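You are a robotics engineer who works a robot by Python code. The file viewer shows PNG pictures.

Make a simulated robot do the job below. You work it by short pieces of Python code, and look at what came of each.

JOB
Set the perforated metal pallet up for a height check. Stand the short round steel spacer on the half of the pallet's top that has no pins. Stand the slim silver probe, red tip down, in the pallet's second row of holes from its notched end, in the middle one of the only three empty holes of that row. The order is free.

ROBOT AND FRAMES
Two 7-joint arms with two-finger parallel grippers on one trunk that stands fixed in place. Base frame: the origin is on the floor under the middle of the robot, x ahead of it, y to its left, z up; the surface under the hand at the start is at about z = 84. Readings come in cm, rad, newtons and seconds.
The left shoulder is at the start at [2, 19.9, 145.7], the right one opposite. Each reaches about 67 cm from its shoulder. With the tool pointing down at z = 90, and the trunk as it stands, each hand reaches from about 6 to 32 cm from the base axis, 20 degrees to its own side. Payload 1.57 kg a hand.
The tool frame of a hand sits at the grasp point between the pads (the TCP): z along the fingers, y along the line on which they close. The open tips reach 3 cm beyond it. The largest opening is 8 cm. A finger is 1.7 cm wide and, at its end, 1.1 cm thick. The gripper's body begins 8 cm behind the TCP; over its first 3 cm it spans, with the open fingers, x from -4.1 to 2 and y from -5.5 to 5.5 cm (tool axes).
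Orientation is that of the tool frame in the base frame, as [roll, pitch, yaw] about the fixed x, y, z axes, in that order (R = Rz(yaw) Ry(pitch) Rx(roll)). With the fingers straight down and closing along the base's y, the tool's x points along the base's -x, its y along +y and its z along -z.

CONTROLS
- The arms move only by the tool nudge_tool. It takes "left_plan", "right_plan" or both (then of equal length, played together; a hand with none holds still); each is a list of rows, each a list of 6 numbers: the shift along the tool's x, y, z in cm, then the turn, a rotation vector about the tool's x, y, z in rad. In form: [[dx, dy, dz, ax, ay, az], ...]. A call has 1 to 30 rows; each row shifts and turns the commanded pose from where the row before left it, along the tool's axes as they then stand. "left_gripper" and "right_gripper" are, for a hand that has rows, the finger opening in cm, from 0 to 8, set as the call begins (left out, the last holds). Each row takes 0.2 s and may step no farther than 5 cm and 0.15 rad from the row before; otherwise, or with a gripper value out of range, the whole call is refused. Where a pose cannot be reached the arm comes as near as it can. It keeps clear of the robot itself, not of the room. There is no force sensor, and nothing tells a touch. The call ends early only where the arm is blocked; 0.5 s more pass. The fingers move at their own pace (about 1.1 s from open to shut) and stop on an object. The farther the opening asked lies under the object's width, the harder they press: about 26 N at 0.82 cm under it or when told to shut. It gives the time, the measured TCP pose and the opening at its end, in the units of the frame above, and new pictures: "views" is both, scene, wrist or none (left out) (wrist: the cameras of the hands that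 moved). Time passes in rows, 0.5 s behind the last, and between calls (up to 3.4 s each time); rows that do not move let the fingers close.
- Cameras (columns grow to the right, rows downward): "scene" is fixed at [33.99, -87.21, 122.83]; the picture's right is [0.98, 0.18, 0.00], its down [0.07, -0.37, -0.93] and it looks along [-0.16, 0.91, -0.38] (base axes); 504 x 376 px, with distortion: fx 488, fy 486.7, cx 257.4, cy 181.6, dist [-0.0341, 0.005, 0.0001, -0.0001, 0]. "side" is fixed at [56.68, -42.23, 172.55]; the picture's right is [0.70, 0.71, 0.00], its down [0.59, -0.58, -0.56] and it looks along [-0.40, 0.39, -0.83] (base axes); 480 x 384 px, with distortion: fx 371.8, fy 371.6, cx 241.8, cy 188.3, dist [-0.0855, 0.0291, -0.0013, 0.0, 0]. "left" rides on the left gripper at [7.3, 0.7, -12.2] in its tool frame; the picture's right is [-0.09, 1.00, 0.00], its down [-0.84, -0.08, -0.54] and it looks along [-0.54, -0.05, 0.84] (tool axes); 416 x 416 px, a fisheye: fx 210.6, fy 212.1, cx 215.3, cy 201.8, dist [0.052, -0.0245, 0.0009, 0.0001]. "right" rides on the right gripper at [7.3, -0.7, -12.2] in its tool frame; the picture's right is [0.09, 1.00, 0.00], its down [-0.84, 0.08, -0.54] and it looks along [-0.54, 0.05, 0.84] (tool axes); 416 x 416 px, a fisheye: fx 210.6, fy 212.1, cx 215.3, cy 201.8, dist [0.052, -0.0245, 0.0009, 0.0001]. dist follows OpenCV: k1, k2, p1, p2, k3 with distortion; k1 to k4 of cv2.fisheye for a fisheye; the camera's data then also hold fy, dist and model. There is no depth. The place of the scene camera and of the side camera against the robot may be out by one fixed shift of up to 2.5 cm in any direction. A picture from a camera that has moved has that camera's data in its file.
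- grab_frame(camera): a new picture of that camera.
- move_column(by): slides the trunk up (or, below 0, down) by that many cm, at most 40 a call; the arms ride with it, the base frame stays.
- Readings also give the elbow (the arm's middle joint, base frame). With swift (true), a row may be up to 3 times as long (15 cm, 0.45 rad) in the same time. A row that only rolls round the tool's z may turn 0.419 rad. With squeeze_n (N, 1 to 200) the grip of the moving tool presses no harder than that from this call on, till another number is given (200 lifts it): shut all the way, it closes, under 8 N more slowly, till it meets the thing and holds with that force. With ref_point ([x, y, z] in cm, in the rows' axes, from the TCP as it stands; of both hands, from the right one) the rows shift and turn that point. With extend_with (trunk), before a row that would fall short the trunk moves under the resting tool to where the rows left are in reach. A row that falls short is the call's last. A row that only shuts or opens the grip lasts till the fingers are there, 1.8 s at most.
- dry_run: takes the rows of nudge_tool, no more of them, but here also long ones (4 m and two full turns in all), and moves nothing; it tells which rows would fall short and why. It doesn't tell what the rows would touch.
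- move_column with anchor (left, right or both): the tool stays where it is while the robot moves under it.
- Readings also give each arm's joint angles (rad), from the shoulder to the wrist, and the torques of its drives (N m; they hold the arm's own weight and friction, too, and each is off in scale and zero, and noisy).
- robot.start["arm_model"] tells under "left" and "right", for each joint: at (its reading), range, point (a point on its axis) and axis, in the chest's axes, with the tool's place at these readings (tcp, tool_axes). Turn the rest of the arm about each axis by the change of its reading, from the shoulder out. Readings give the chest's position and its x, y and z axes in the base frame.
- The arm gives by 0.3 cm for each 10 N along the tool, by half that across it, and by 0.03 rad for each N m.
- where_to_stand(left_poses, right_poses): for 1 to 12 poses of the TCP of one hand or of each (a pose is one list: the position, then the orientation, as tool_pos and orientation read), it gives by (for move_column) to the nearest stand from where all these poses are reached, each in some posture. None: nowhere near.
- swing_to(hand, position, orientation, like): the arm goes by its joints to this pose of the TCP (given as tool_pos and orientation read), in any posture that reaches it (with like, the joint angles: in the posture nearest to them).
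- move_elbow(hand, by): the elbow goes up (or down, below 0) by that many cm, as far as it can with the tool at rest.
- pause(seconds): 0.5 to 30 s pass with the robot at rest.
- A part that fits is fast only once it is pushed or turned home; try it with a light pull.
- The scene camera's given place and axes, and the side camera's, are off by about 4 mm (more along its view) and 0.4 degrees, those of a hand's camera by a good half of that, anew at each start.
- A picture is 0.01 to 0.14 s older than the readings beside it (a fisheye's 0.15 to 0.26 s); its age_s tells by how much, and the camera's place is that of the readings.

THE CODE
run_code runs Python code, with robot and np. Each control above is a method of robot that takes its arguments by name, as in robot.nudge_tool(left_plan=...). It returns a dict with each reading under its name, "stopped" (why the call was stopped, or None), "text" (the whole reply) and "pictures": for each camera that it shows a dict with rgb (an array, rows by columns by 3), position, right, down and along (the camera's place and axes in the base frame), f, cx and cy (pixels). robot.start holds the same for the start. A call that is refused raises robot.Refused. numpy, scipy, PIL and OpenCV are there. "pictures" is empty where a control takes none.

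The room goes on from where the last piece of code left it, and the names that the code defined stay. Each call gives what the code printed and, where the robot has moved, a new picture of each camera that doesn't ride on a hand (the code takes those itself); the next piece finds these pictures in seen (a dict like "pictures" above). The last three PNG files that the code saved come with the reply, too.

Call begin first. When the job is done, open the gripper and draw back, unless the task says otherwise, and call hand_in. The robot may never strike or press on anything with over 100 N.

Request:
begin()

```text
The code runs in /workdir/runs/start0.
clock: 0.0
left_tool_pos: [39.64, 29.67, 117.52]
left_orientation: [-3.141, -0.001, -3.14]
left_finger_gap: 8.0
left_joint angles: [1.079, 0.824, -1.051, 1.321, 1.218, -1.625, 0.401]
left_joint torques: [11.58, 1.31, 4.15, 1.5, 0.02, 0.02, -0.06]
left_elbow: [18.23, 35.82, 138.39]
right_tool_pos: [19.85, -28.65, 116.06]
right_orientation: [-3.14, 0.0, -3.14]
right_finger_gap: 7.99
right_joint angles: [-0.284, 1.234, -0.009, 2.4, 1.129, -1.609, 0.771]
right_joint torques: [1.76, 6.94, 3.78, 1.8, 0.04, -0.02, -0.02]
right_elbow: [2.15, -42.66, 137.19]
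trunk travel left (down, up): [-83.2, 40.8]
chest position: [0.06, 0.09, 145.78]
chest axes: [[1.0, 0.0, 0.0], [0.0, 1.0, 0.0], [0.0, 0.0, 1.0]]
at 0 s; pictures: scene, side
```

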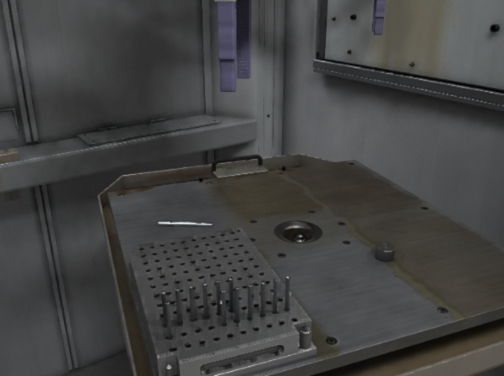

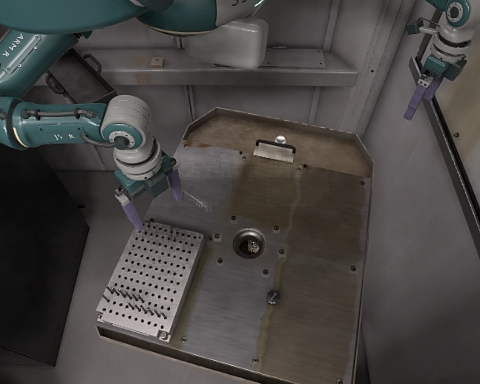

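```python
import numpy as np, cv2
from PIL import Image
s=robot.start
print(s.keys())
for k,v in s.items():
    if k not in('pictures','text'): print(k,v)
for k,p in s['pictures'].items():
    print(k,{a:b for a,b in p.items() if a!='rgb'})
def save(p,name,scale=2,crop=None):
    im=p['rgb'] if isinstance(p,dict) else p
    if crop is not None:
        x0,y0,x1,y1=crop; im=im[y0:y1,x0:x1]
    im=cv2.resize(im,None,fx=scale,fy=scale,interpolation=cv2.INTER_CUBIC)
    Image.fromarray(im).save(name)
save(s['pictures']['scene'],'scene.png',3)
r=robot.grab_frame(camera='right'); print(r.keys()); pr=r['pictures']['right']; print({a:b for a,b in pr.items() if a!='rgb'})
save(pr,'right.png',2.5)
save(s['pictures']['side'],'side.png',3)
```

```text
dict_keys(['stopped', 'text', 'clock', 'left_tool_pos', 'left_orientation', 'left_finger_gap', 'left_joint angles', 'left_joint torques', 'left_elbow', 'right_tool_pos', 'right_orientation', 'right_finger_gap', 'right_joint angles', 'right_joint torques', 'right_elbow', 'trunk travel left (down, up)', 'chest position', 'chest axes', 'pictures', 'arm_model'])
stopped None
clock 0.0
left_tool_pos [39.64, 29.67, 117.52]
left_orientation [-3.141, -0.001, -3.14]
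left_finger_gap 8.0
left_joint angles [1.079, 0.824, -1.051, 1.321, 1.218, -1.625, 0.401]
left_joint torques [11.58, 1.31, 4.15, 1.5, 0.02, 0.02, -0.06]
left_elbow [18.23, 35.82, 138.39]
right_tool_pos [19.85, -28.65, 116.06]
right_orientation [-3.14, 0.0, -3.14]
right_finger_gap 7.99
right_joint angles [-0.284, 1.234, -0.009, 2.4, 1.129, -1.609, 0.771]
right_joint torques [1.76, 6.94, 3.78, 1.8, 0.04, -0.02, -0.02]
right_elbow [2.15, -42.66, 137.19]
trunk travel left (down, up) [-83.2, 40.8]
chest position [0.06, 0.09, 145.78]
chest axes [[1.0, 0.0, 0.0], [0.0, 1.0, 0.0], [0.0, 0.0, 1.0]]
arm_model {'left': {'at': [1.07844, 0.8238, -1.04982, 1.32191, 1.21772, -1.62508, 0.40177], 'range': [[-1.15192, 2.96706], [-0.40143, 2.56563], [-2.56563, 2.56563], [0.03491, 2.51327], [-2.86234, 2.86234], [-2.00713, 2.00713], [-3.00197, 3.00197]], 'point': [[2.0, 13.78, 0.0], [2.0, 19.89, 0.0], [6.3, 25.16, -2.31], [18.41, 35.9, -7.32], [25.91, 35.38, -7.84], [39.71, 29.52, -7.03], [39.71, 29.52, -12.53]], 'axis': [[0.0, -1.0, 0.0], [0.4728, 0.0, 0.8812], [-0.5987, -0.7337, 0.3212], [-0.0883, -0.3382, -0.9369], [-0.919, 0.3904, -0.0543], [-0.391, -0.9204, 0.0], [0.0, 0.0, 1.0]], 'slides': [False, False, False, False, False, False, False], 'tcp': [39.71, 29.52, -28.03], 'tool_axes': [[-1.0, 0.0, 0.0], [0.0, 1.0, 0.0], [0.0, 0.0, -1.0]]}, 'right': {'at': [-0.28519, 1.23465, -0.0089, 2.40053, 1.12853, -1.60954, 0.77213], 'range': [[-1.15192, 2.96706], [-0.40143, 2.56563], [-2.56563, 2.56563], [0.03491, 2.51327], [-2.86234, 2.86234], [-2.00713, 2.00713], [-3.00197, 3.00197]], 'point': [[2.0, -13.78, 0.0], [2.0, -19.89, 0.0], [1.33, -26.67, -2.27], [2.29, -42.47, -8.33], [9.02, -39.2, -9.18], [19.75, -28.71, -8.61], [19.75, -28.71, -14.11]], 'axis': [[0.0, -1.0, 0.0], [-0.9596, 0.0, 0.2814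], [-0.0928, -0.944, -0.3165], [0.2742, -0.3298, 0.9033], [0.7146, 0.6985, 0.0382], [0.699, -0.7151, 0.0006], [0.0, -0.0009, -1.0]], 'slides': [False, False, False, False, False, False, False], 'tcp': [19.75, -28.73, -29.61], 'tool_axes': [[-1.0, -0.0018, 0.0], [-0.0018, 1.0, -0.0009], [0.0, -0.0009, -1.0]]}}
scene {'position': array([ 33.99, -87.21, 122.83]), 'right': array([0.9844, 0.1759, 0.    ]), 'down': array([ 0.0661, -0.37  , -0.9267]), 'along': array([-0.163 ,  0.9122, -0.3759]), 'f': 488.0, 'cx': 257.4, 'cy': 181.6, 'fy': 486.7, 'dist': array([-0.0341,  0.005 ,  0.0001, -0.0001,  0.    ]), 'model': 'radial', 'age_s': 0.03}
right {'position': array([ 12.72, -29.47, 128.26]), 'right': array([-0.0942,  0.9956, -0.0011]), 'down': array([0.8366, 0.0797, 0.542 ]), 'along': array([ 0.5397,  0.0502, -0.8403]), 'f': 210.6, 'cx': 215.3, 'cy': 201.8, 'fy': 212.1, 'dist': array([ 0.052 , -0.0245,  0.0009,  0.0001]), 'model': 'fisheye', 'age_s': 0.214}
left {'position': array([ 32.44,  30.12, 129.88]), 'right': array([ 9.240e-02,  9.958e-01, -5.000e-04]), 'down': array([ 0.8365, -0.0773,  0.5425]), 'along': array([ 0.5402, -0.0505, -0.8401]), 'f': 210.6, 'cx': 215.3, 'cy': 201.8, 'fy': 212.1, 'dist': array([ 0.052 , -0.0245,  0.0009,  0.0001]), 'model': 'fisheye', 'age_s': 0.181}
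side {'position': array([ 56.68, -42.23, 172.55]), 'right': array([0.6997, 0.7144, 0.    ]), 'down': array([ 0.5923, -0.58  , -0.5592]), 'along': array([-0.3995,  0.3913, -0.829 ]), 'f': 371.8, 'cx': 241.8, 'cy': 188.3, 'fy': 371.6, 'dist': array([-0.0855,  0.0291, -0.0013,  0.    ,  0.    ]), 'model': 'radial', 'age_s': 0.039}
dict_keys(['stopped', 'text', 'taken', 'pictures'])
{'position': array([ 12.72, -29.47, 128.26]), 'right': array([-0.0942,  0.9956, -0.0011]), 'down': array([0.8366, 0.0797, 0.542 ]), 'along': array([ 0.5397,  0.0502, -0.8403]), 'f': 210.6, 'cx': 215.3, 'cy': 201.8, 'fy': 212.1, 'dist': array([ 0.052 , -0.0245,  0.0009,  0.0001]), 'model': 'fisheye', 'age_s': 0.214}
at 0 s; pictures: scene.png, right.png, side.png
```

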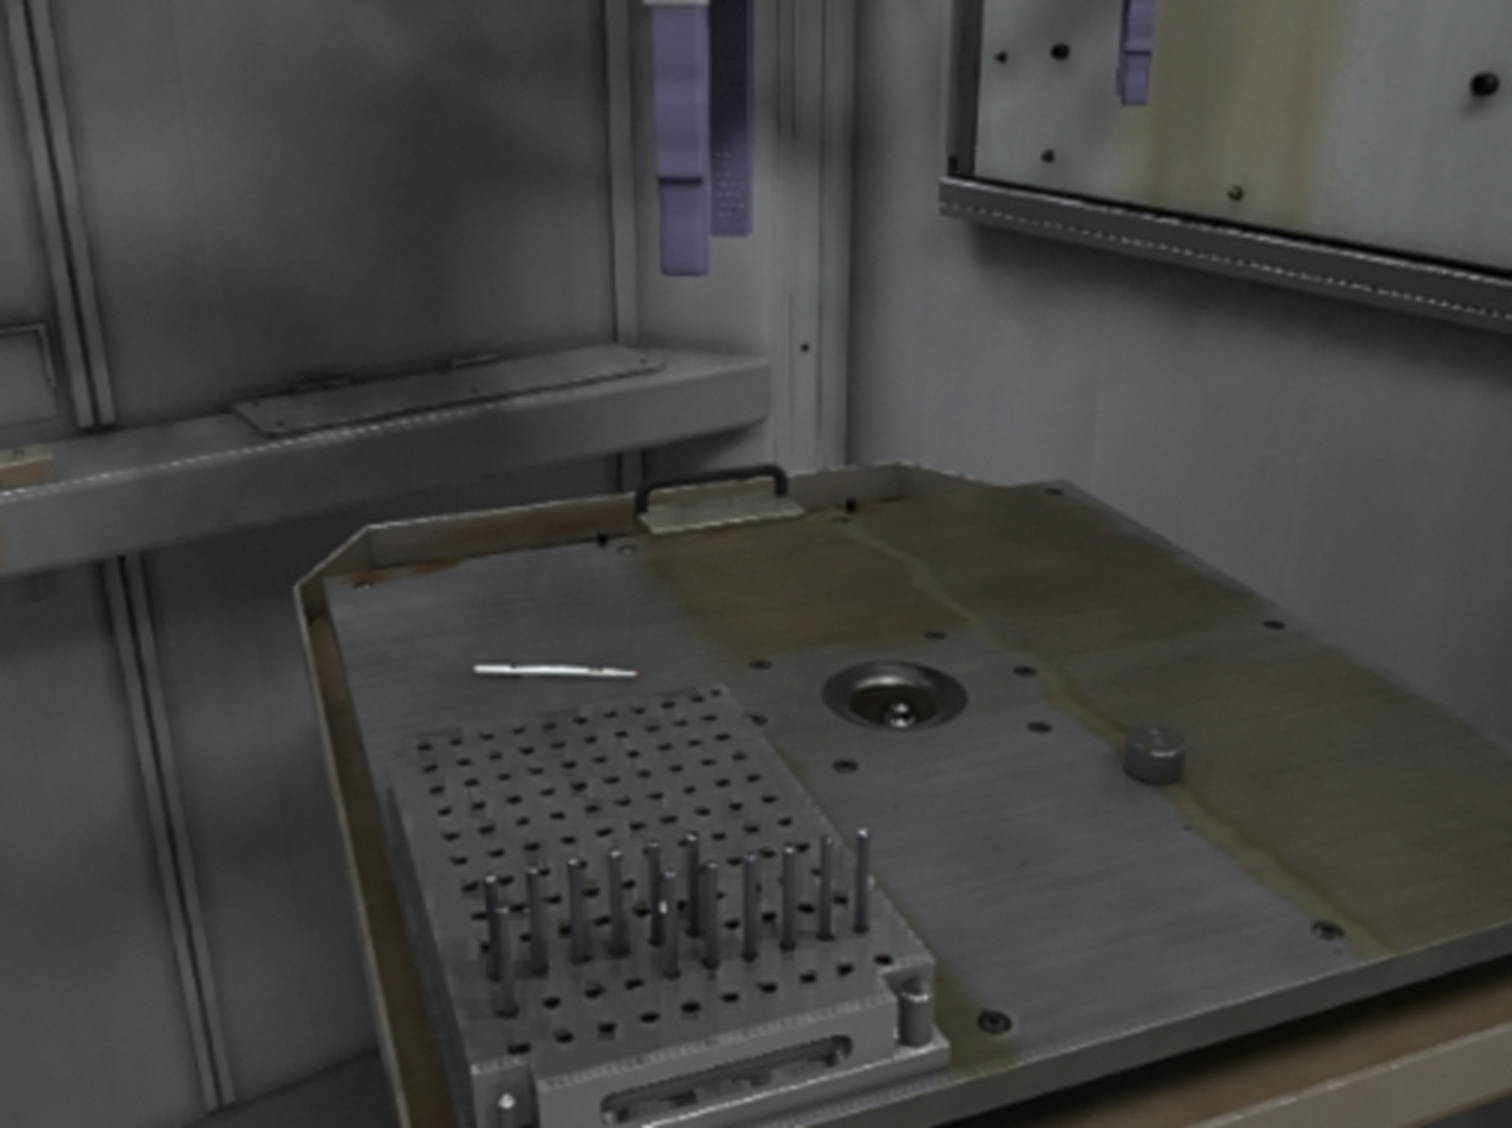

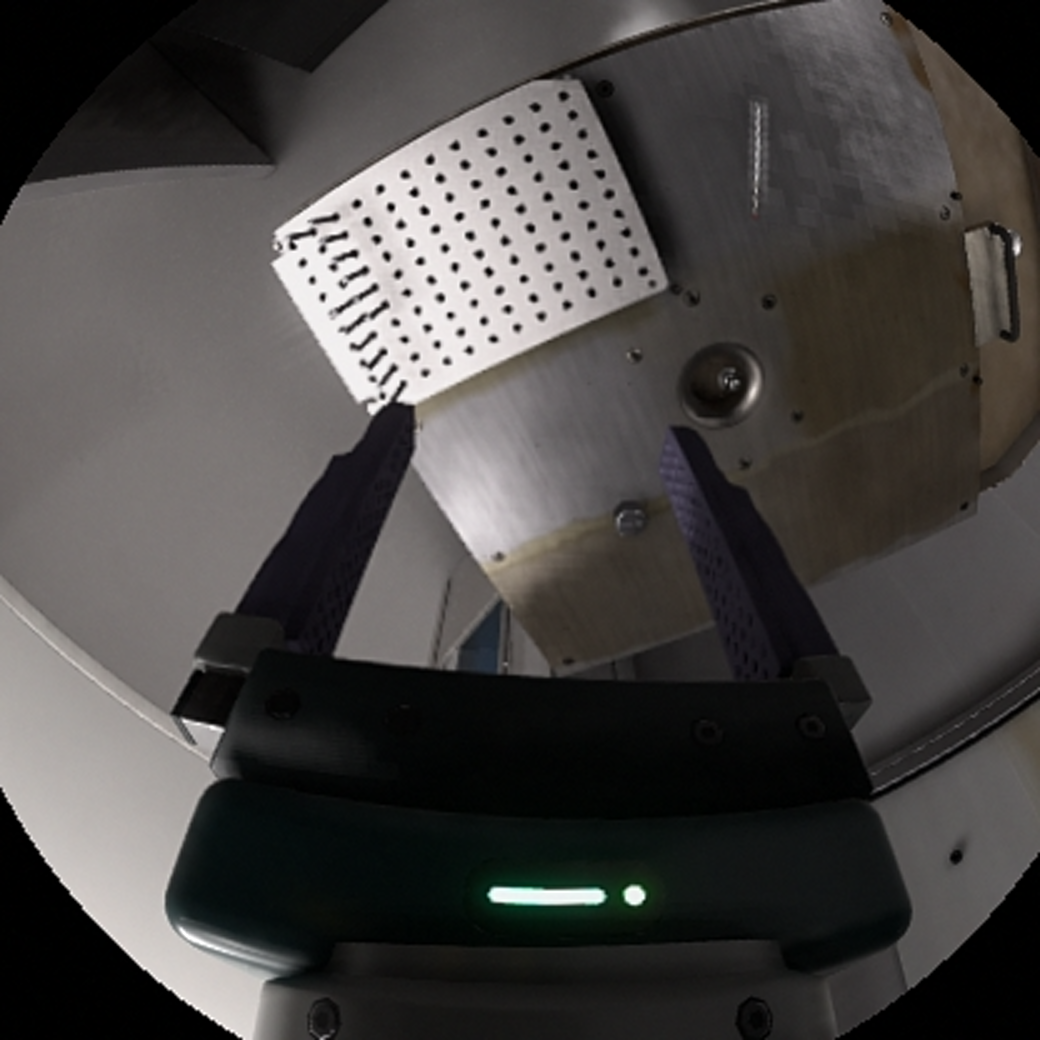

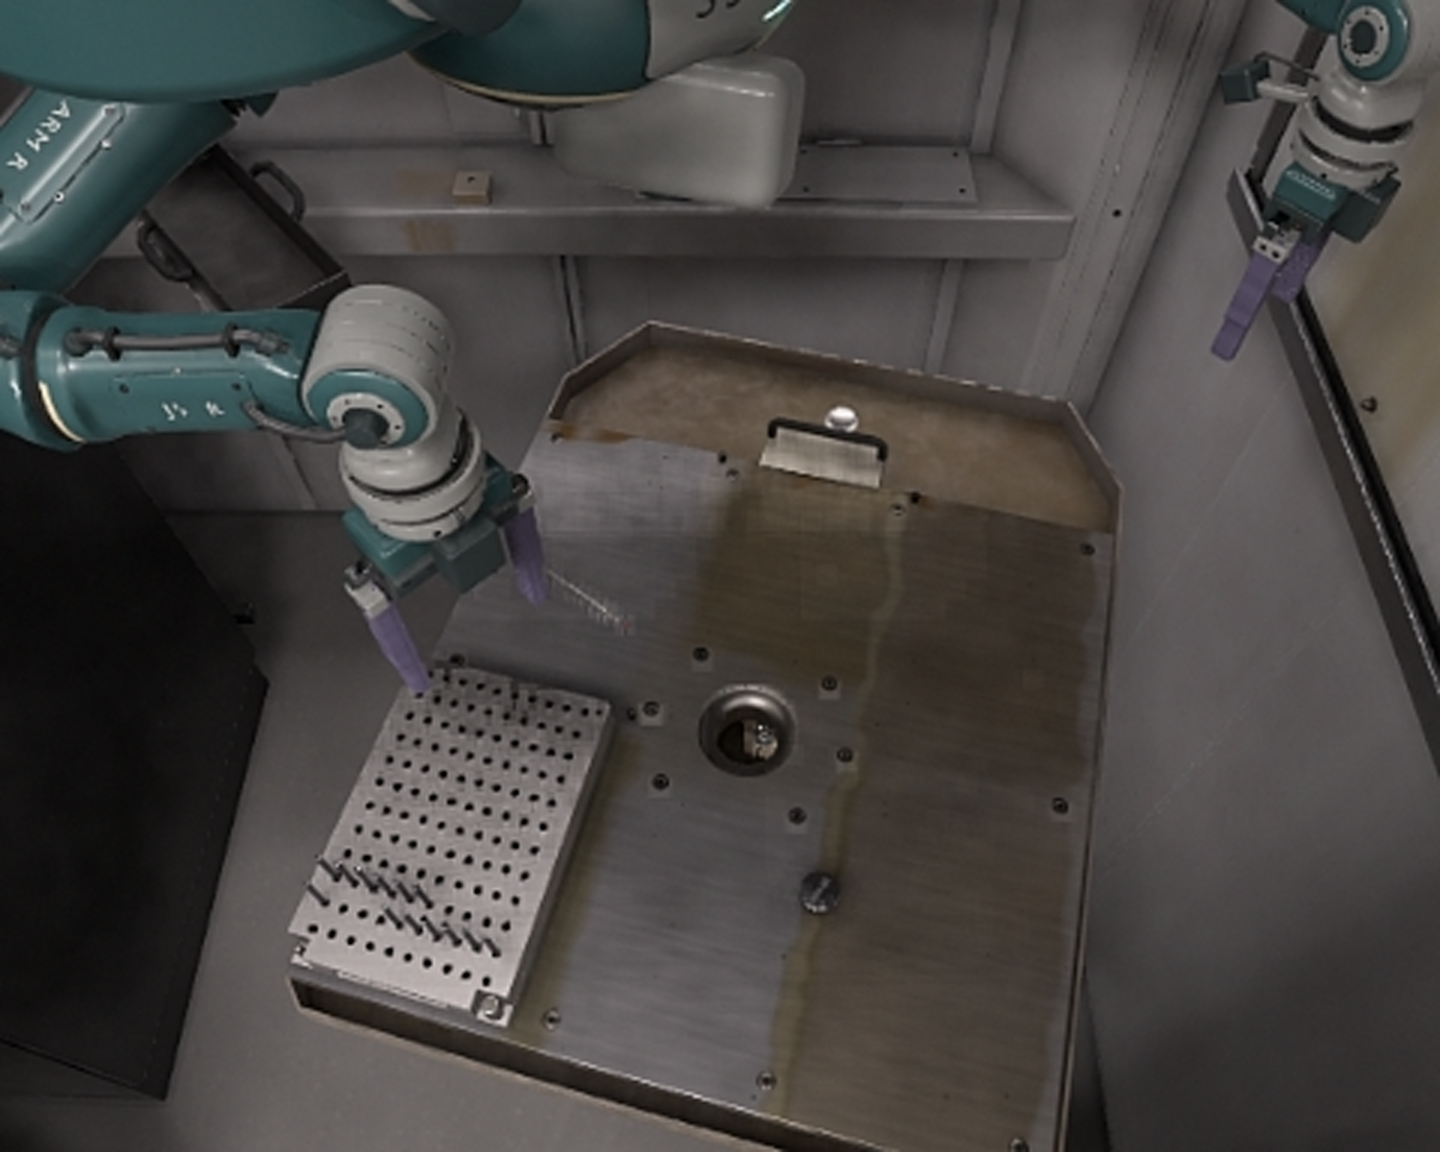

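```python
from scipy.spatial.transform import Rotation as Rot
from scipy.optimize import least_squares
def KD(p):
    return np.array([[p['f'],0,p['cx']],[0,p['fy'],p['cy']],[0,0,1.]]),np.array(p['dist'],float)
def Rc(p):
    M=np.array([p['right'],p['down'],p['along']],float)
    U,_,Vt=np.linalg.svd(M); return U@Vt
def ray(p,uv):
    K,D=KD(p); uv=np.array(uv,float).reshape(-1,1,2)
    n=cv2.fisheye.undistortPoints(uv,K,D) if p['model']=='fisheye' else cv2.undistortPoints(uv,K,D)
    n=n.reshape(-1,2); d=np.c_[n,np.ones(len(n))]@Rc(p)
    d/=np.linalg.norm(d,axis=1)[:,None]
    return d[0] if len(d)==1 else d
def proj(p,X):
    K,D=KD(p); X=np.array(X,float).reshape(-1,3)
    c=(X-p['position'])@Rc(p).T
    if p['model']=='fisheye':
        r=np.hypot(c[:,0],c[:,1]); th=np.arctan2(r,c[:,2])
        td=th*(1+D[0]*th**2+D[1]*th**4+D[2]*th**6+D[3]*th**8)
        k=td/np.maximum(r,1e-9)
        uv=np.c_[K[0,0]*c[:,0]*k+K[0,2],K[1,1]*c[:,1]*k+K[1,2]]
    else:
        uv=cv2.projectPoints(c.reshape(-1,1,3),np.zeros(3),np.zeros(3),K,D)[0].reshape(-1,2)
    return uv[0] if len(uv)==1 else uv
def onz(p,uv,z):
    d=ray(p,uv); o=np.array(p['position'])
    t=(z-o[2])/d[...,2]
    return o+d*(t[...,None] if d.ndim>1 else t)
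def tri(obs):
    A=np.zeros((3,3));b=np.zeros(3)
    for p,uv in obs:
        d=ray(p,uv);M=np.eye(3)-np.outer(d,d);A+=M;b+=M@p['position']
    X=np.linalg.solve(A,b)
    return X,[np.round(proj(p,X)-uv,1) for p,uv in obs]
def up(uv,sc,off=(0,0)): return (np.array(uv,float)+0.5)/sc-0.5+np.array(off)
np.set_printoptions(precision=3,suppress=True,linewidth=150)
sc0=s['pictures']['scene'];sd0=s['pictures']['side'];pr0=pr
pts={'spacer top':((1155,741),(820,887),(630,517)),
'tip':((636,673),(630,625),(756,213)),
'pal far right corner':((724,682),(609,703),(667,287)),
'screw':((845,766),(660,781),(634,355)),
'screw2':((760,664),(700,654),(768,301)),
'screw3':((1327,930),(766,1081),(498,556)),
'screw4':((1273,624),(1059,805),None),
'butt':((475,668),None,(758,102))}
for k,(a,b,c) in pts.items():
    o=[]
    if a:o.append((sc0,up(a,3)))
    if b:o.append((sd0,up(b,3)))
    if c:o.append((pr0,up(c,2.5)))
    print(k,*tri(o))
print(robot.nudge_tool.__doc__)
```

```text
spacer top [ 41.764 -17.217  84.213] [array([-1.3,  0.4]), array([-0.4,  0.8]), array([0.8, 0.8])]
tip [ 11.519 -10.835  82.274] [array([-2.1,  0.6]), array([-0.3, -0.2]), array([0.4, 2.1])]
pal far right corner [ 18.617 -18.827  86.572] [array([-2.9, -0.3]), array([0.7, 0.6]), array([0.1, 1.2])]
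screw [ 25.526 -19.65   82.563] [array([-1.8, -0.2]), array([0.2, 0.7]), array([0.4, 0.6])]
screw2 [18.731 -8.261 82.41 ] [array([-1.8, -0.2]), array([0.6, 0.2]), array([-0.3,  0.7])]
screw3 [ 48.826 -30.524  82.875] [array([ 0.5, -0.1]), array([-0.5,  0.2]), array([ 0.4, -0. ])]
screw4 [50.971  3.442 82.307] [array([0.2, 0.1]), array([-0.1, -0.1])]
butt [  1.877 -12.469  82.697] [array([-2.3, -0. ]), array([0.3, 1.8])]
None
at 0 s; pictures: none, as the robot has not moved
```

```python
save(s['pictures']['left'],'left.png',2.5)
for poses in ([[41.8,-17.2,85.7,np.pi,0,np.pi]],[[4,-12,85.7,np.pi,0,np.pi]],[[17,-28,90,np.pi,0,np.pi]]):
    r=robot.where_to_stand(right_poses=poses); print(r['text'])
print(s['text'])
for nm,uv in {'c1':(290,932),'c2':(609,703),'c3':(425,672),'c4':(515,995),'hole':(345,910)}.items():
    print(nm,onz(sd0,up(uv,3),86.6))
```

```text
by: -40.0
by: -10.0
by: -10.0
clock: 0.0
left_tool_pos: [39.64, 29.67, 117.52]
left_orientation: [-3.141, -0.001, -3.14]
left_finger_gap: 8.0
left_joint angles: [1.079, 0.824, -1.051, 1.321, 1.218, -1.625, 0.401]
left_joint torques: [11.58, 1.31, 4.15, 1.5, 0.02, 0.02, -0.06]
left_elbow: [18.23, 35.82, 138.39]
right_tool_pos: [19.85, -28.65, 116.06]
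right_orientation: [-3.14, 0.0, -3.14]
right_finger_gap: 7.99
right_joint angles: [-0.284, 1.234, -0.009, 2.4, 1.129, -1.609, 0.771]
right_joint torques: [1.76, 6.94, 3.78, 1.8, 0.04, -0.02, -0.02]
right_elbow: [2.15, -42.66, 137.19]
trunk travel left (down, up): [-83.2, 40.8]
chest position: [0.06, 0.09, 145.78]
chest axes: [[1.0, 0.0, 0.0], [0.0, 1.0, 0.0], [0.0, 0.0, 1.0]]
c1 [ 16.086 -49.795  86.6  ]
c2 [ 18.366 -18.84   86.6  ]
c3 [  4.77  -28.482  86.6  ]
c4 [ 31.877 -40.052  86.6  ]
hole [ 17.612 -45.657  86.6  ]
at 0 s; pictures: scene, side, left.png
```

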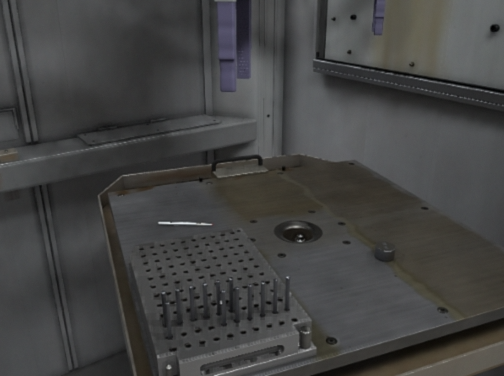

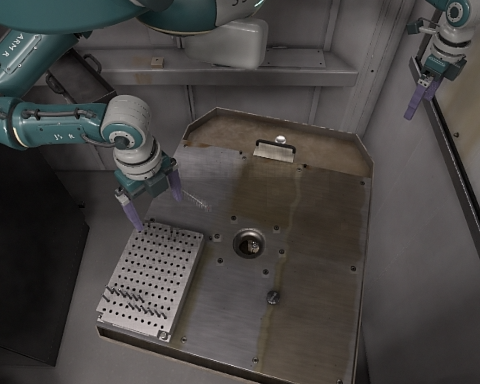

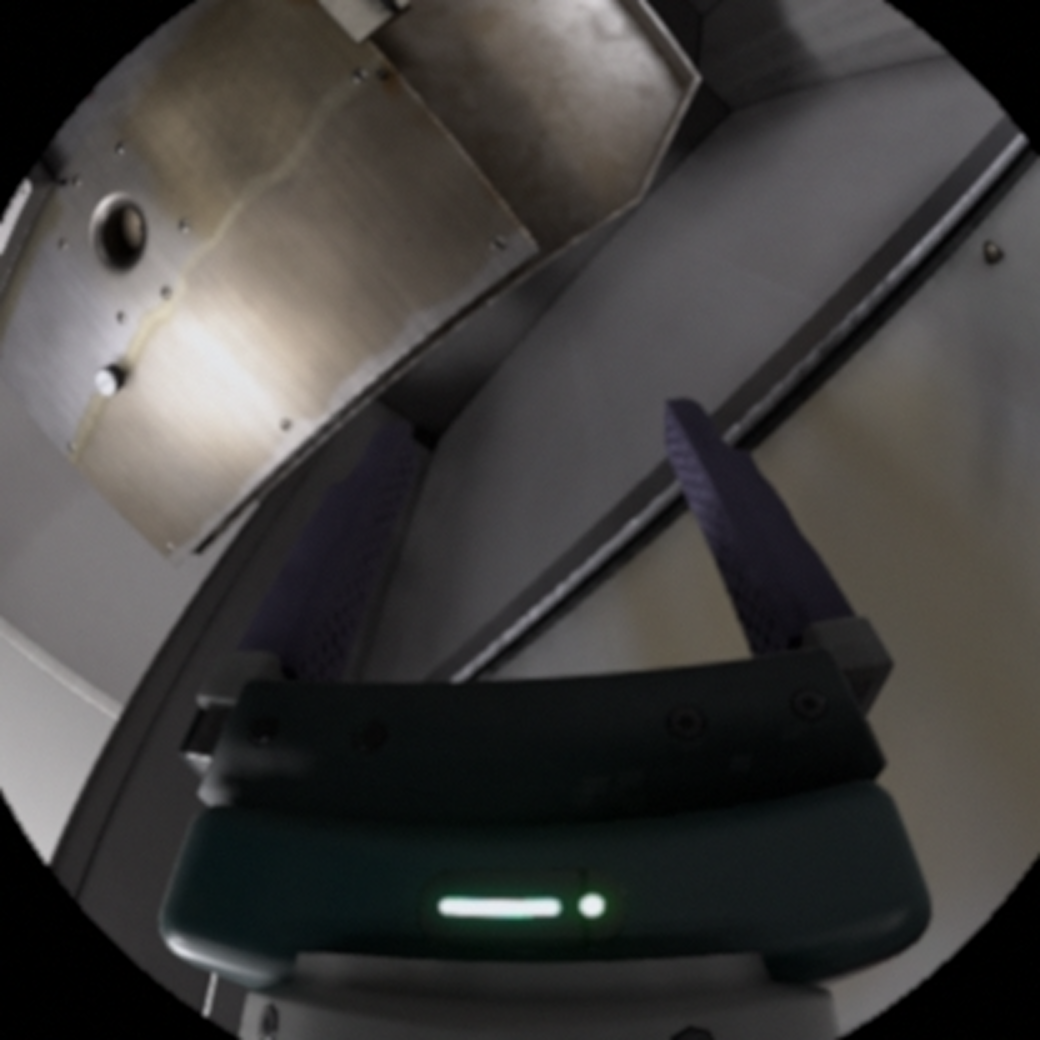

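```python
pl0=s['pictures']['left']
print('ledge corner',tri([(sc0,up((941,179),3)),(sd0,up((1232,170),3))]))
print('screw on window',tri([(sc0,up((1235,192),3)),(sd0,up((1369,404),3)),(pl0,up((992,251),2.5))]))
print('shelf corner',tri([(sc0,up((768,364),3)),(sd0,up((1073,216),3))]))
print('block',tri([(sc0,up((20,455),3)),(sd0,up((472,180),3))]))
print('handle',tri([(sc0,up((780,470),3)),(sd0,up((884,446),3)),(pr0,up((1015,335),2.5))]))
for uv in [(460,680),(720,450),(1020,140)]:
    print('ledge',onz(pl0,up(uv,2.5),103))
for uv in [(760,205),(570,175),(800,70)]:
    for z in (110,115,120,125,130):
        print(uv,onz(sd0,up(uv,3),z))
print(proj(sd0,[[0,0,z] for z in (100,110,120,130,140)])*3)
print(proj(sc0,[[0,0,z] for z in (100,110,120,130,140)])*3)
```

```text
ledge corner (array([ 24.137,  63.119, 101.998]), [array([-0.3, -0.2]), array([0.2, 0.3])])
screw on window (array([ 44.872,  51.093, 102.261]), [array([-25.1,   2.8]), array([ -2.2, -25.4]), array([-42.7,  62.4])])
shelf corner (array([ 4.662, 71.91 , 79.706]), [array([-0.9, -0.5]), array([0.5, 0.7])])
block (array([-51.123,  18.273,  83.33 ]), [array([-1.4, -0.8]), array([0.8, 0.7])])
handle (array([14.764, 21.743, 84.49 ]), [array([-1.3,  0.1]), array([ 0.4, -1. ]), array([-1.3,  0.9])])
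ledge [ 65.809  20.579 103.   ]
ledge [ 46.872  39.487 103.   ]
ledge [ 26.528  59.714 103.   ]
(760, 205) [  1.397  16.026 110.   ]
(760, 205) [  5.816  11.37  115.   ]
(760, 205) [ 10.235   6.713 120.   ]
(760, 205) [ 14.654   2.056 125.   ]
(760, 205) [ 19.074  -2.601 130.   ]
(570, 175) [-13.573   6.902 110.   ]
(570, 175) [ -7.957   2.975 115.   ]
(570, 175) [ -2.342  -0.953 120.   ]
(570, 175) [  3.274  -4.88  125.   ]
(570, 175) [  8.89   -8.808 130.   ]
(800, 70) [-10.592  33.833 110.   ]
(800, 70) [ -5.214  27.753 115.   ]
(800, 70) [  0.163  21.673 120.   ]
(800, 70) [  5.54   15.593 125.   ]
(800, 70) [ 10.918   9.513 130.   ]
[[619.128 369.034]
 [609.764 283.617]
 [598.741 182.119]
 [585.609  59.967]
 [569.721 -89.325]]
[[ 489.562  336.969]
 [ 478.2    178.678]
 [ 466.146    7.604]
 [ 453.366 -177.38 ]
 [ 439.813 -377.502]]
at 0 s; pictures: none, as the robot has not moved
```

```python
r=robot.move_column(by=-10,anchor='left'); print(r['text'])
pr1=robot.grab_frame(camera='right')['pictures']['right']
save(pr1,'right.png',2.5)
```

```text
clock: 2.3
left_tool_pos: [39.76, 29.68, 117.69]
left_orientation: [-3.141, -0.001, -3.14]
left_finger_gap: 8.0
left_joint angles: [1.297, 0.833, -0.984, 1.363, 1.3, -1.897, 0.433]
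left_joint torques: [11.13, 0.29, 3.9, 1.2, -0.01, 0.1, -0.05]
left_elbow: [19.58, 36.04, 132.18]
right_tool_pos: [19.74, -28.71, 106.08]
right_orientation: [-3.14, 0.0, -3.14]
right_finger_gap: 7.99
right_joint angles: [-0.288, 1.234, -0.007, 2.4, 1.127, -1.609, 0.771]
right_joint torques: [2.13, 6.68, 3.62, 1.7, 0.13, -0.07, 0.0]
right_elbow: [2.04, -42.33, 127.27]
trunk travel left (down, up): [-73.2, 50.8]
chest position: [-0.02, -0.06, 135.57]
chest axes: [[1.0, 0.0, 0.0], [0.0, 1.0, 0.0], [0.0, 0.0, 1.0]]
at 2 s; pictures: scene, side, right.png
```

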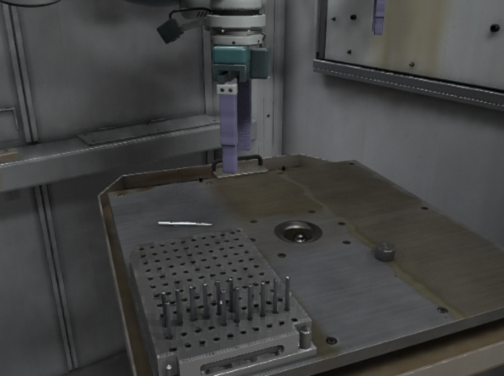

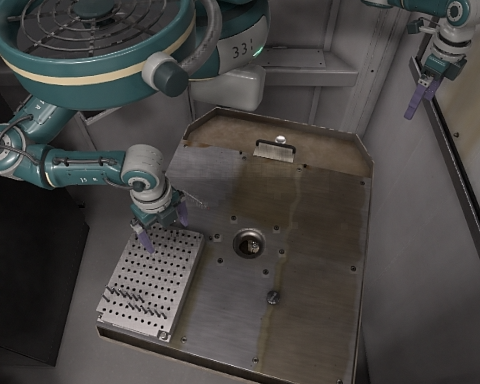

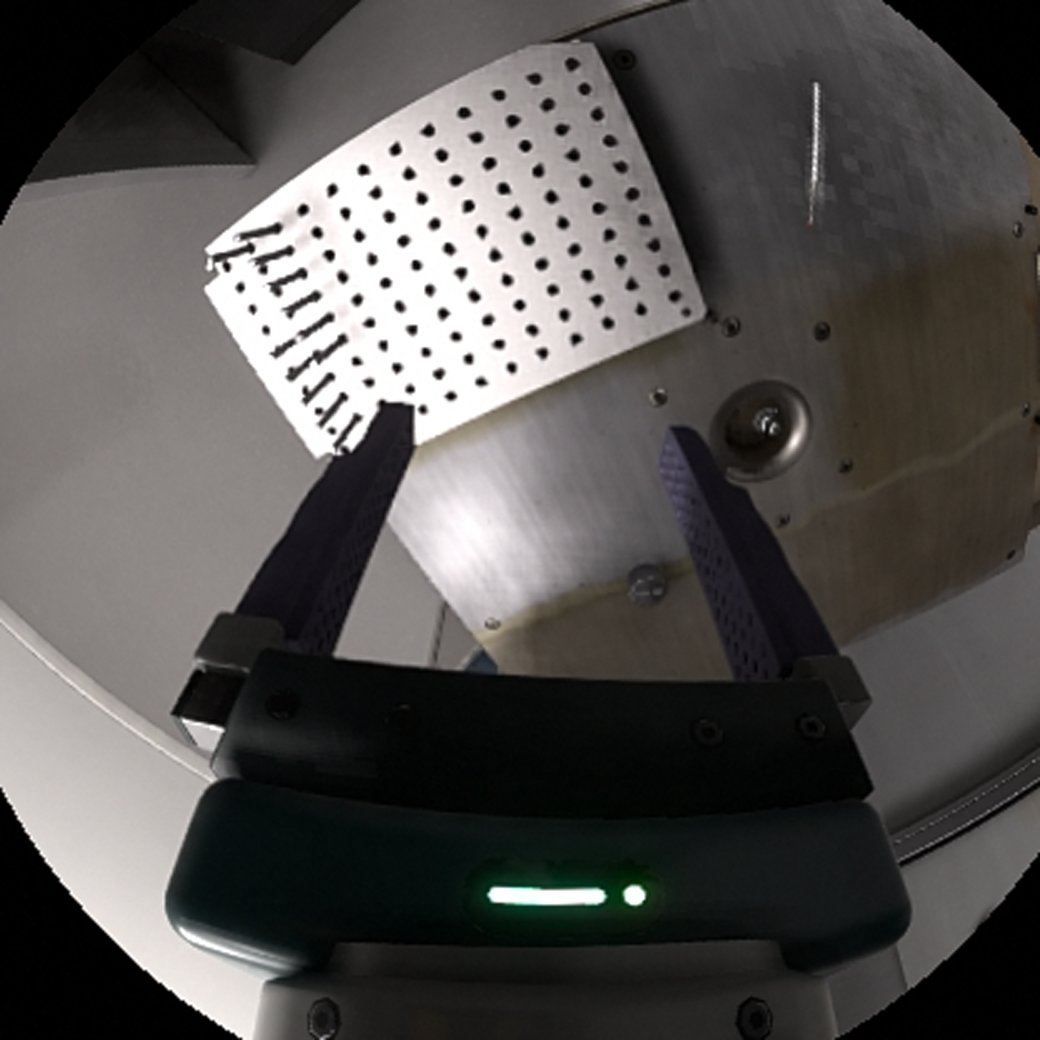

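```python
sd1=seen['side']; sc1=seen['scene']
save(sd1,'side.png',3)
p=dict(sd1); p['position']=sd1['position']+np.array([0,0,10.1])
print('trunk corner at start',tri([(sd0,(253,68.5)),(p,(250,110))]))
st={}
def upd(r):
    for k in r:
        if k not in('pictures','text'): st[k]=r[k]
    return r
upd(r)
def pose(h='right'):
    return np.array(st[h+'_tool_pos'],float),Rot.from_euler('xyz',st[h+'_orientation']).as_matrix()
def show(h='right'):
    print(h,st[h+'_tool_pos'],st[h+'_orientation'],'gap',st[h+'_finger_gap'],'q',st[h+'_joint angles'],'elbow',st[h+'_elbow'],'chest',st['chest position'][2],'stopped',st['stopped'])
def rows_between(P0,R0,P1,R1,step=3.,astep=0.1):
    rv=Rot.from_matrix(R0.T@R1).as_rotvec()
    n=max(1,int(np.ceil(max(np.linalg.norm(P1-P0)/step,np.linalg.norm(rv)/astep))))
    rows=[];R=R0.copy();dR=Rot.from_rotvec(rv/n).as_matrix()
    for i in range(n):
        rows.append([float(x) for x in list(R.T@((P1-P0)/n))+list(rv/n)]);R=R@dR
    return rows
def Rdown(yaw=0,tilt=0):
    # yaw: azimuth of tool -x; tilt>0 leans the tool z toward that azimuth
    return Rot.from_euler('z',yaw,degrees=True).as_matrix()@Rot.from_euler('y',-tilt,degrees=True).as_matrix()@np.diag([-1.,1,-1])
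AM=s['arm_model']
def fk(h,q,chest):
    m=AM[h];R=np.eye(3);t=np.zeros(3);pts=[]
    for i in range(7):
        a=np.array(m['axis'][i],float);a/=np.linalg.norm(a);pt=np.array(m['point'][i],float)
        pts.append(R@pt+t+chest)
        Ri=Rot.from_rotvec(a*(q[i]-m['at'][i])).as_matrix()
        t=t+R@(pt-Ri@pt);R=R@Ri
    return R@np.array(m['tcp'])+t+chest,R@np.array(m['tool_axes']).T,np.array(pts)
print(fk('left',st['left_joint angles'],np.array(st['chest position'])))
print(Rdown(0,30))
r=robot.dry_run(right_plan=[[0,0,10,0,0,0]]);print(r)
```

```text
trunk corner at start (array([ 19.375,  -3.171, 130.386]), [array([-1. , -0.1]), array([0.9, 0.1])])
(array([ 39.688,  29.52 , 117.6  ]), array([[-1.   , -0.002,  0.   ],
       [-0.002,  1.   , -0.   ],
       [-0.   , -0.   , -1.   ]]), array([[  1.98 ,  13.72 , 135.57 ],
       [  1.98 ,  19.83 , 135.57 ],
       [  6.632,  25.145, 134.26 ],
       [ 19.419,  36.065, 132.182],
       [ 26.758,  35.466, 133.786],
       [ 39.682,  29.53 , 138.6  ],
       [ 39.683,  29.528, 133.1  ]]))
[[-0.866  0.     0.5  ]
 [ 0.     1.     0.   ]
 [-0.5    0.    -0.866]]
{'stopped': None, 'text': 'every row is in reach', 'every row is in reach': '', 'pictures': {}}
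at 2 s; pictures: scene, side, side.png
```

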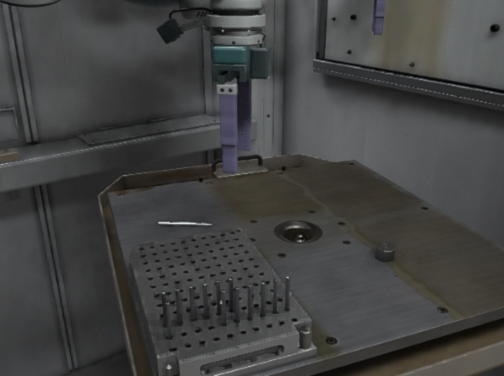

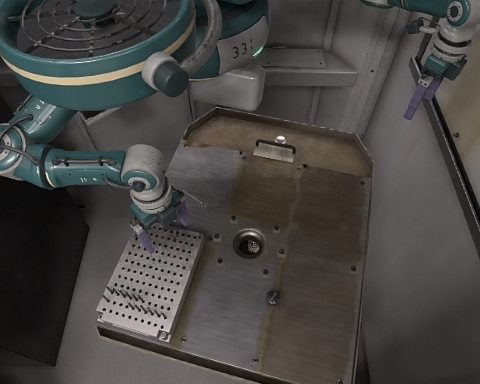

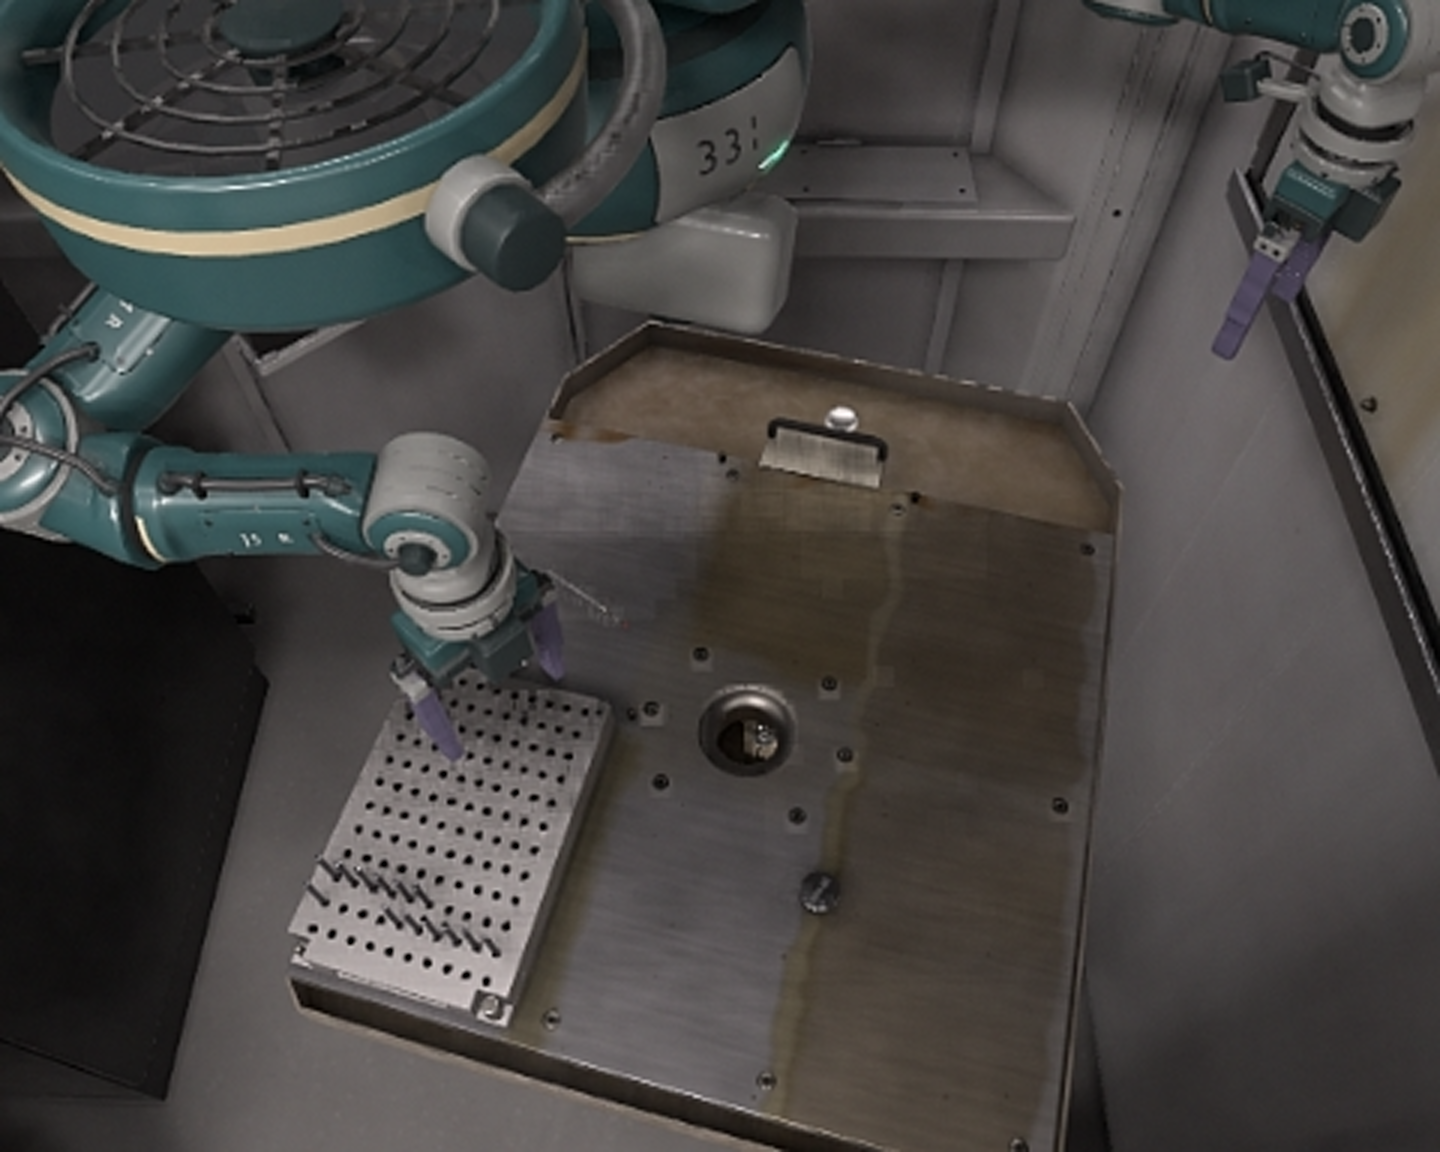

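```python
views=[('start',pr0,np.array(s['right_tool_pos']),s['right_orientation']),('v1',pr1,np.array(st['right_tool_pos']),st['right_orientation'])]
cmd={'right':(np.array([19.78,-28.7,106.05]),Rdown(0,0)),'left':(np.array([39.7,29.6,117.6]),Rdown(0,0))}
def goto(P,R=None,h='right',grip=None,step=3.,astep=0.1,dry=False,quiet=False,**kw):
    P0,R0=cmd[h]; P=np.array(P,float); R=R0 if R is None else R
    rows=rows_between(P0,R0,P,R,step,astep)
    assert len(rows)<=30,len(rows)
    d=robot.dry_run(**{h+'_plan':rows})
    if dry or 'every row is in reach' not in d['text']:
        print('DRY:',d['text']); 
        return False
    a={h+'_plan':rows}
    if grip is not None:a[h+'_gripper']=grip
    r=upd(robot.nudge_tool(**a,**kw))
    cmd[h]=(P,R)
    Pm,Rm=pose(h)
    if not quiet or r['stopped']: show(h);print('   err',Pm-P,Rot.from_matrix(Rm@R.T).as_rotvec())
    if r['stopped']: print(r['text']); cmd[h]=(Pm,Rm); raise RuntimeError('stopped')
    return True
def snap(name,h='right',keep=True):
    p=robot.grab_frame(camera=h)['pictures'][h]
    p['P'],p['R']=pose(h); p['q']=st[h+'_joint angles']; p['chest']=np.array(st['chest position']); p['cmd']=cmd[h]; p['name']=name
    V[name]=p
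    return p
V={}
for n,p,P,o in views:
    p['P']=P;p['R']=Rot.from_euler('xyz',o).as_matrix();V[n]=p
goto([24,-42,100],Rdown(0,0))
save(snap('v2'),'right.png',3)
```

```text
right [24.06, -42.05, 99.81] [3.138, -0.002, -3.139] gap 7.99 q [-0.229, 1.21, -0.035, 1.677, 1.185, -1.349, 0.112] elbow [2.61, -42.12, 126.6] chest 135.57 stopped None
   err [ 0.06 -0.05 -0.19] [0.004 0.002 0.003]
at 4 s; pictures: scene, side, right.png
```

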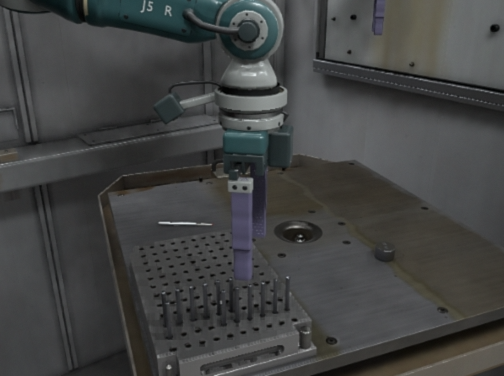

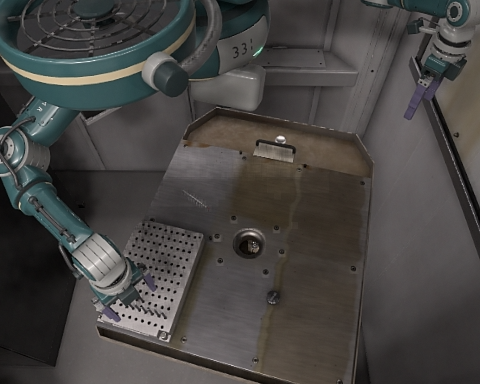

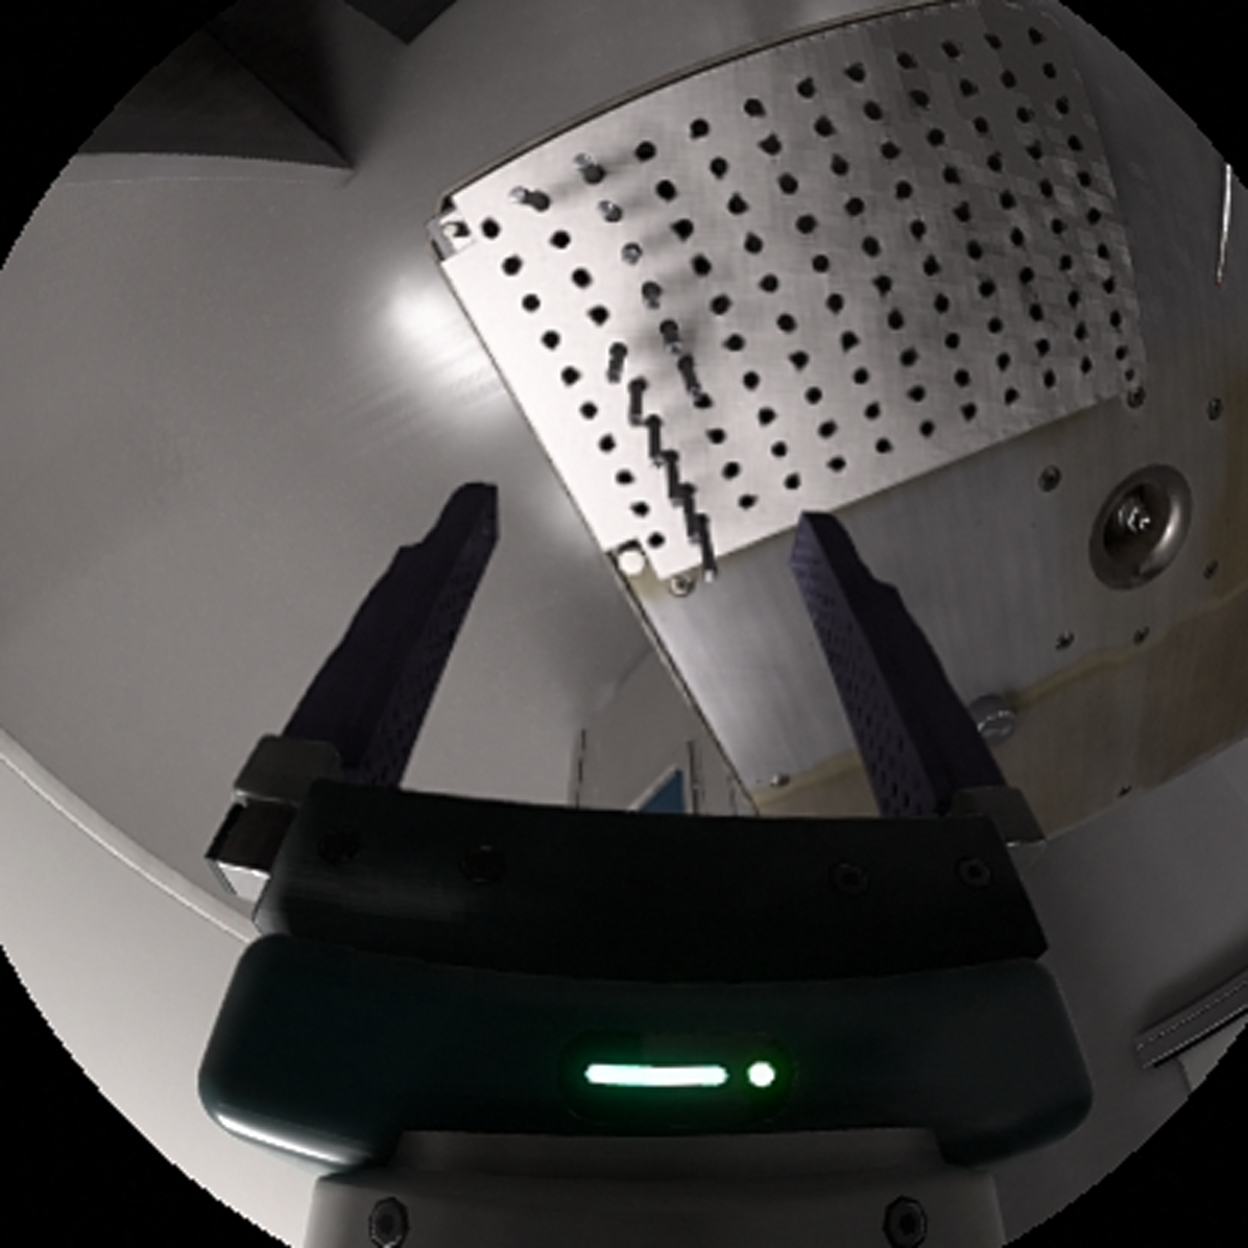

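```python
plan=[('v3',[22,-36,99],Rdown(35,0)),('v4',[20,-34,98],Rdown(70,0)),('v5',[22,-38,99],Rdown(30,-20)),('v6',[24,-42,99],Rdown(-30,-10)),('v7',[14,-34,99],Rdown(-55,10))]
ims=[]
for n,P,R in plan:
    if goto(P,R):
        ims.append(snap(n)['rgb'])
while len(ims)<6: ims.append(np.zeros_like(ims[0]))
save(np.vstack([np.hstack(ims[:3]),np.hstack(ims[3:6])]),'m.png',1.3)
```

```text
right [21.88, -36.03, 99.09] [-3.137, 0.001, -2.531] gap 7.99 q [-0.318, 1.251, -0.133, 1.958, 1.093, -1.283, -0.182] elbow [2.11, -42.2, 127.43] chest 135.57 stopped None
   err [-0.12 -0.03  0.09] [-0.003 -0.003 -0.   ]
right [20.02, -34.15, 98.04] [3.141, 0.004, -1.918] gap 7.99 q [-0.372, 1.333, -0.232, 2.053, 1.056, -1.161, -0.651] elbow [2.15, -43.01, 129.13] chest 135.57 stopped None
   err [ 0.02 -0.15  0.04] [ 0.004 -0.001  0.002]
right [21.9, -37.95, 98.99] [-3.14, -0.355, -2.619] gap 7.99 q [0.187, 0.993, -0.421, 1.691, 0.911, -1.815, -0.199] elbow [6.96, -39.29, 122.37] chest 135.57 stopped None
   err [-0.1   0.05 -0.01] [-0.004  0.004 -0.   ]
right [23.99, -42.13, 99.01] [-3.138, -0.173, 2.619] gap 7.99 q [0.058, 0.97, -0.033, 1.431, 1.042, -1.681, 0.426] elbow [5.52, -39.75, 122.65] chest 135.57 stopped None
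   err [-0.01 -0.13  0.01] [-0.004  0.     0.002]
right [14.1, -34.03, 99.13] [3.14, 0.178, 2.181] gap 7.99 q [-0.813, 0.611, 0.358, 2.391, 0.51, -1.545, 1.187] elbow [-10.15, -34.3, 120.91] chest 135.71 stopped None
   err [ 0.1  -0.03  0.13] [-0.002 -0.003 -0.   ]
at 14 s; pictures: scene, side, m.png
```

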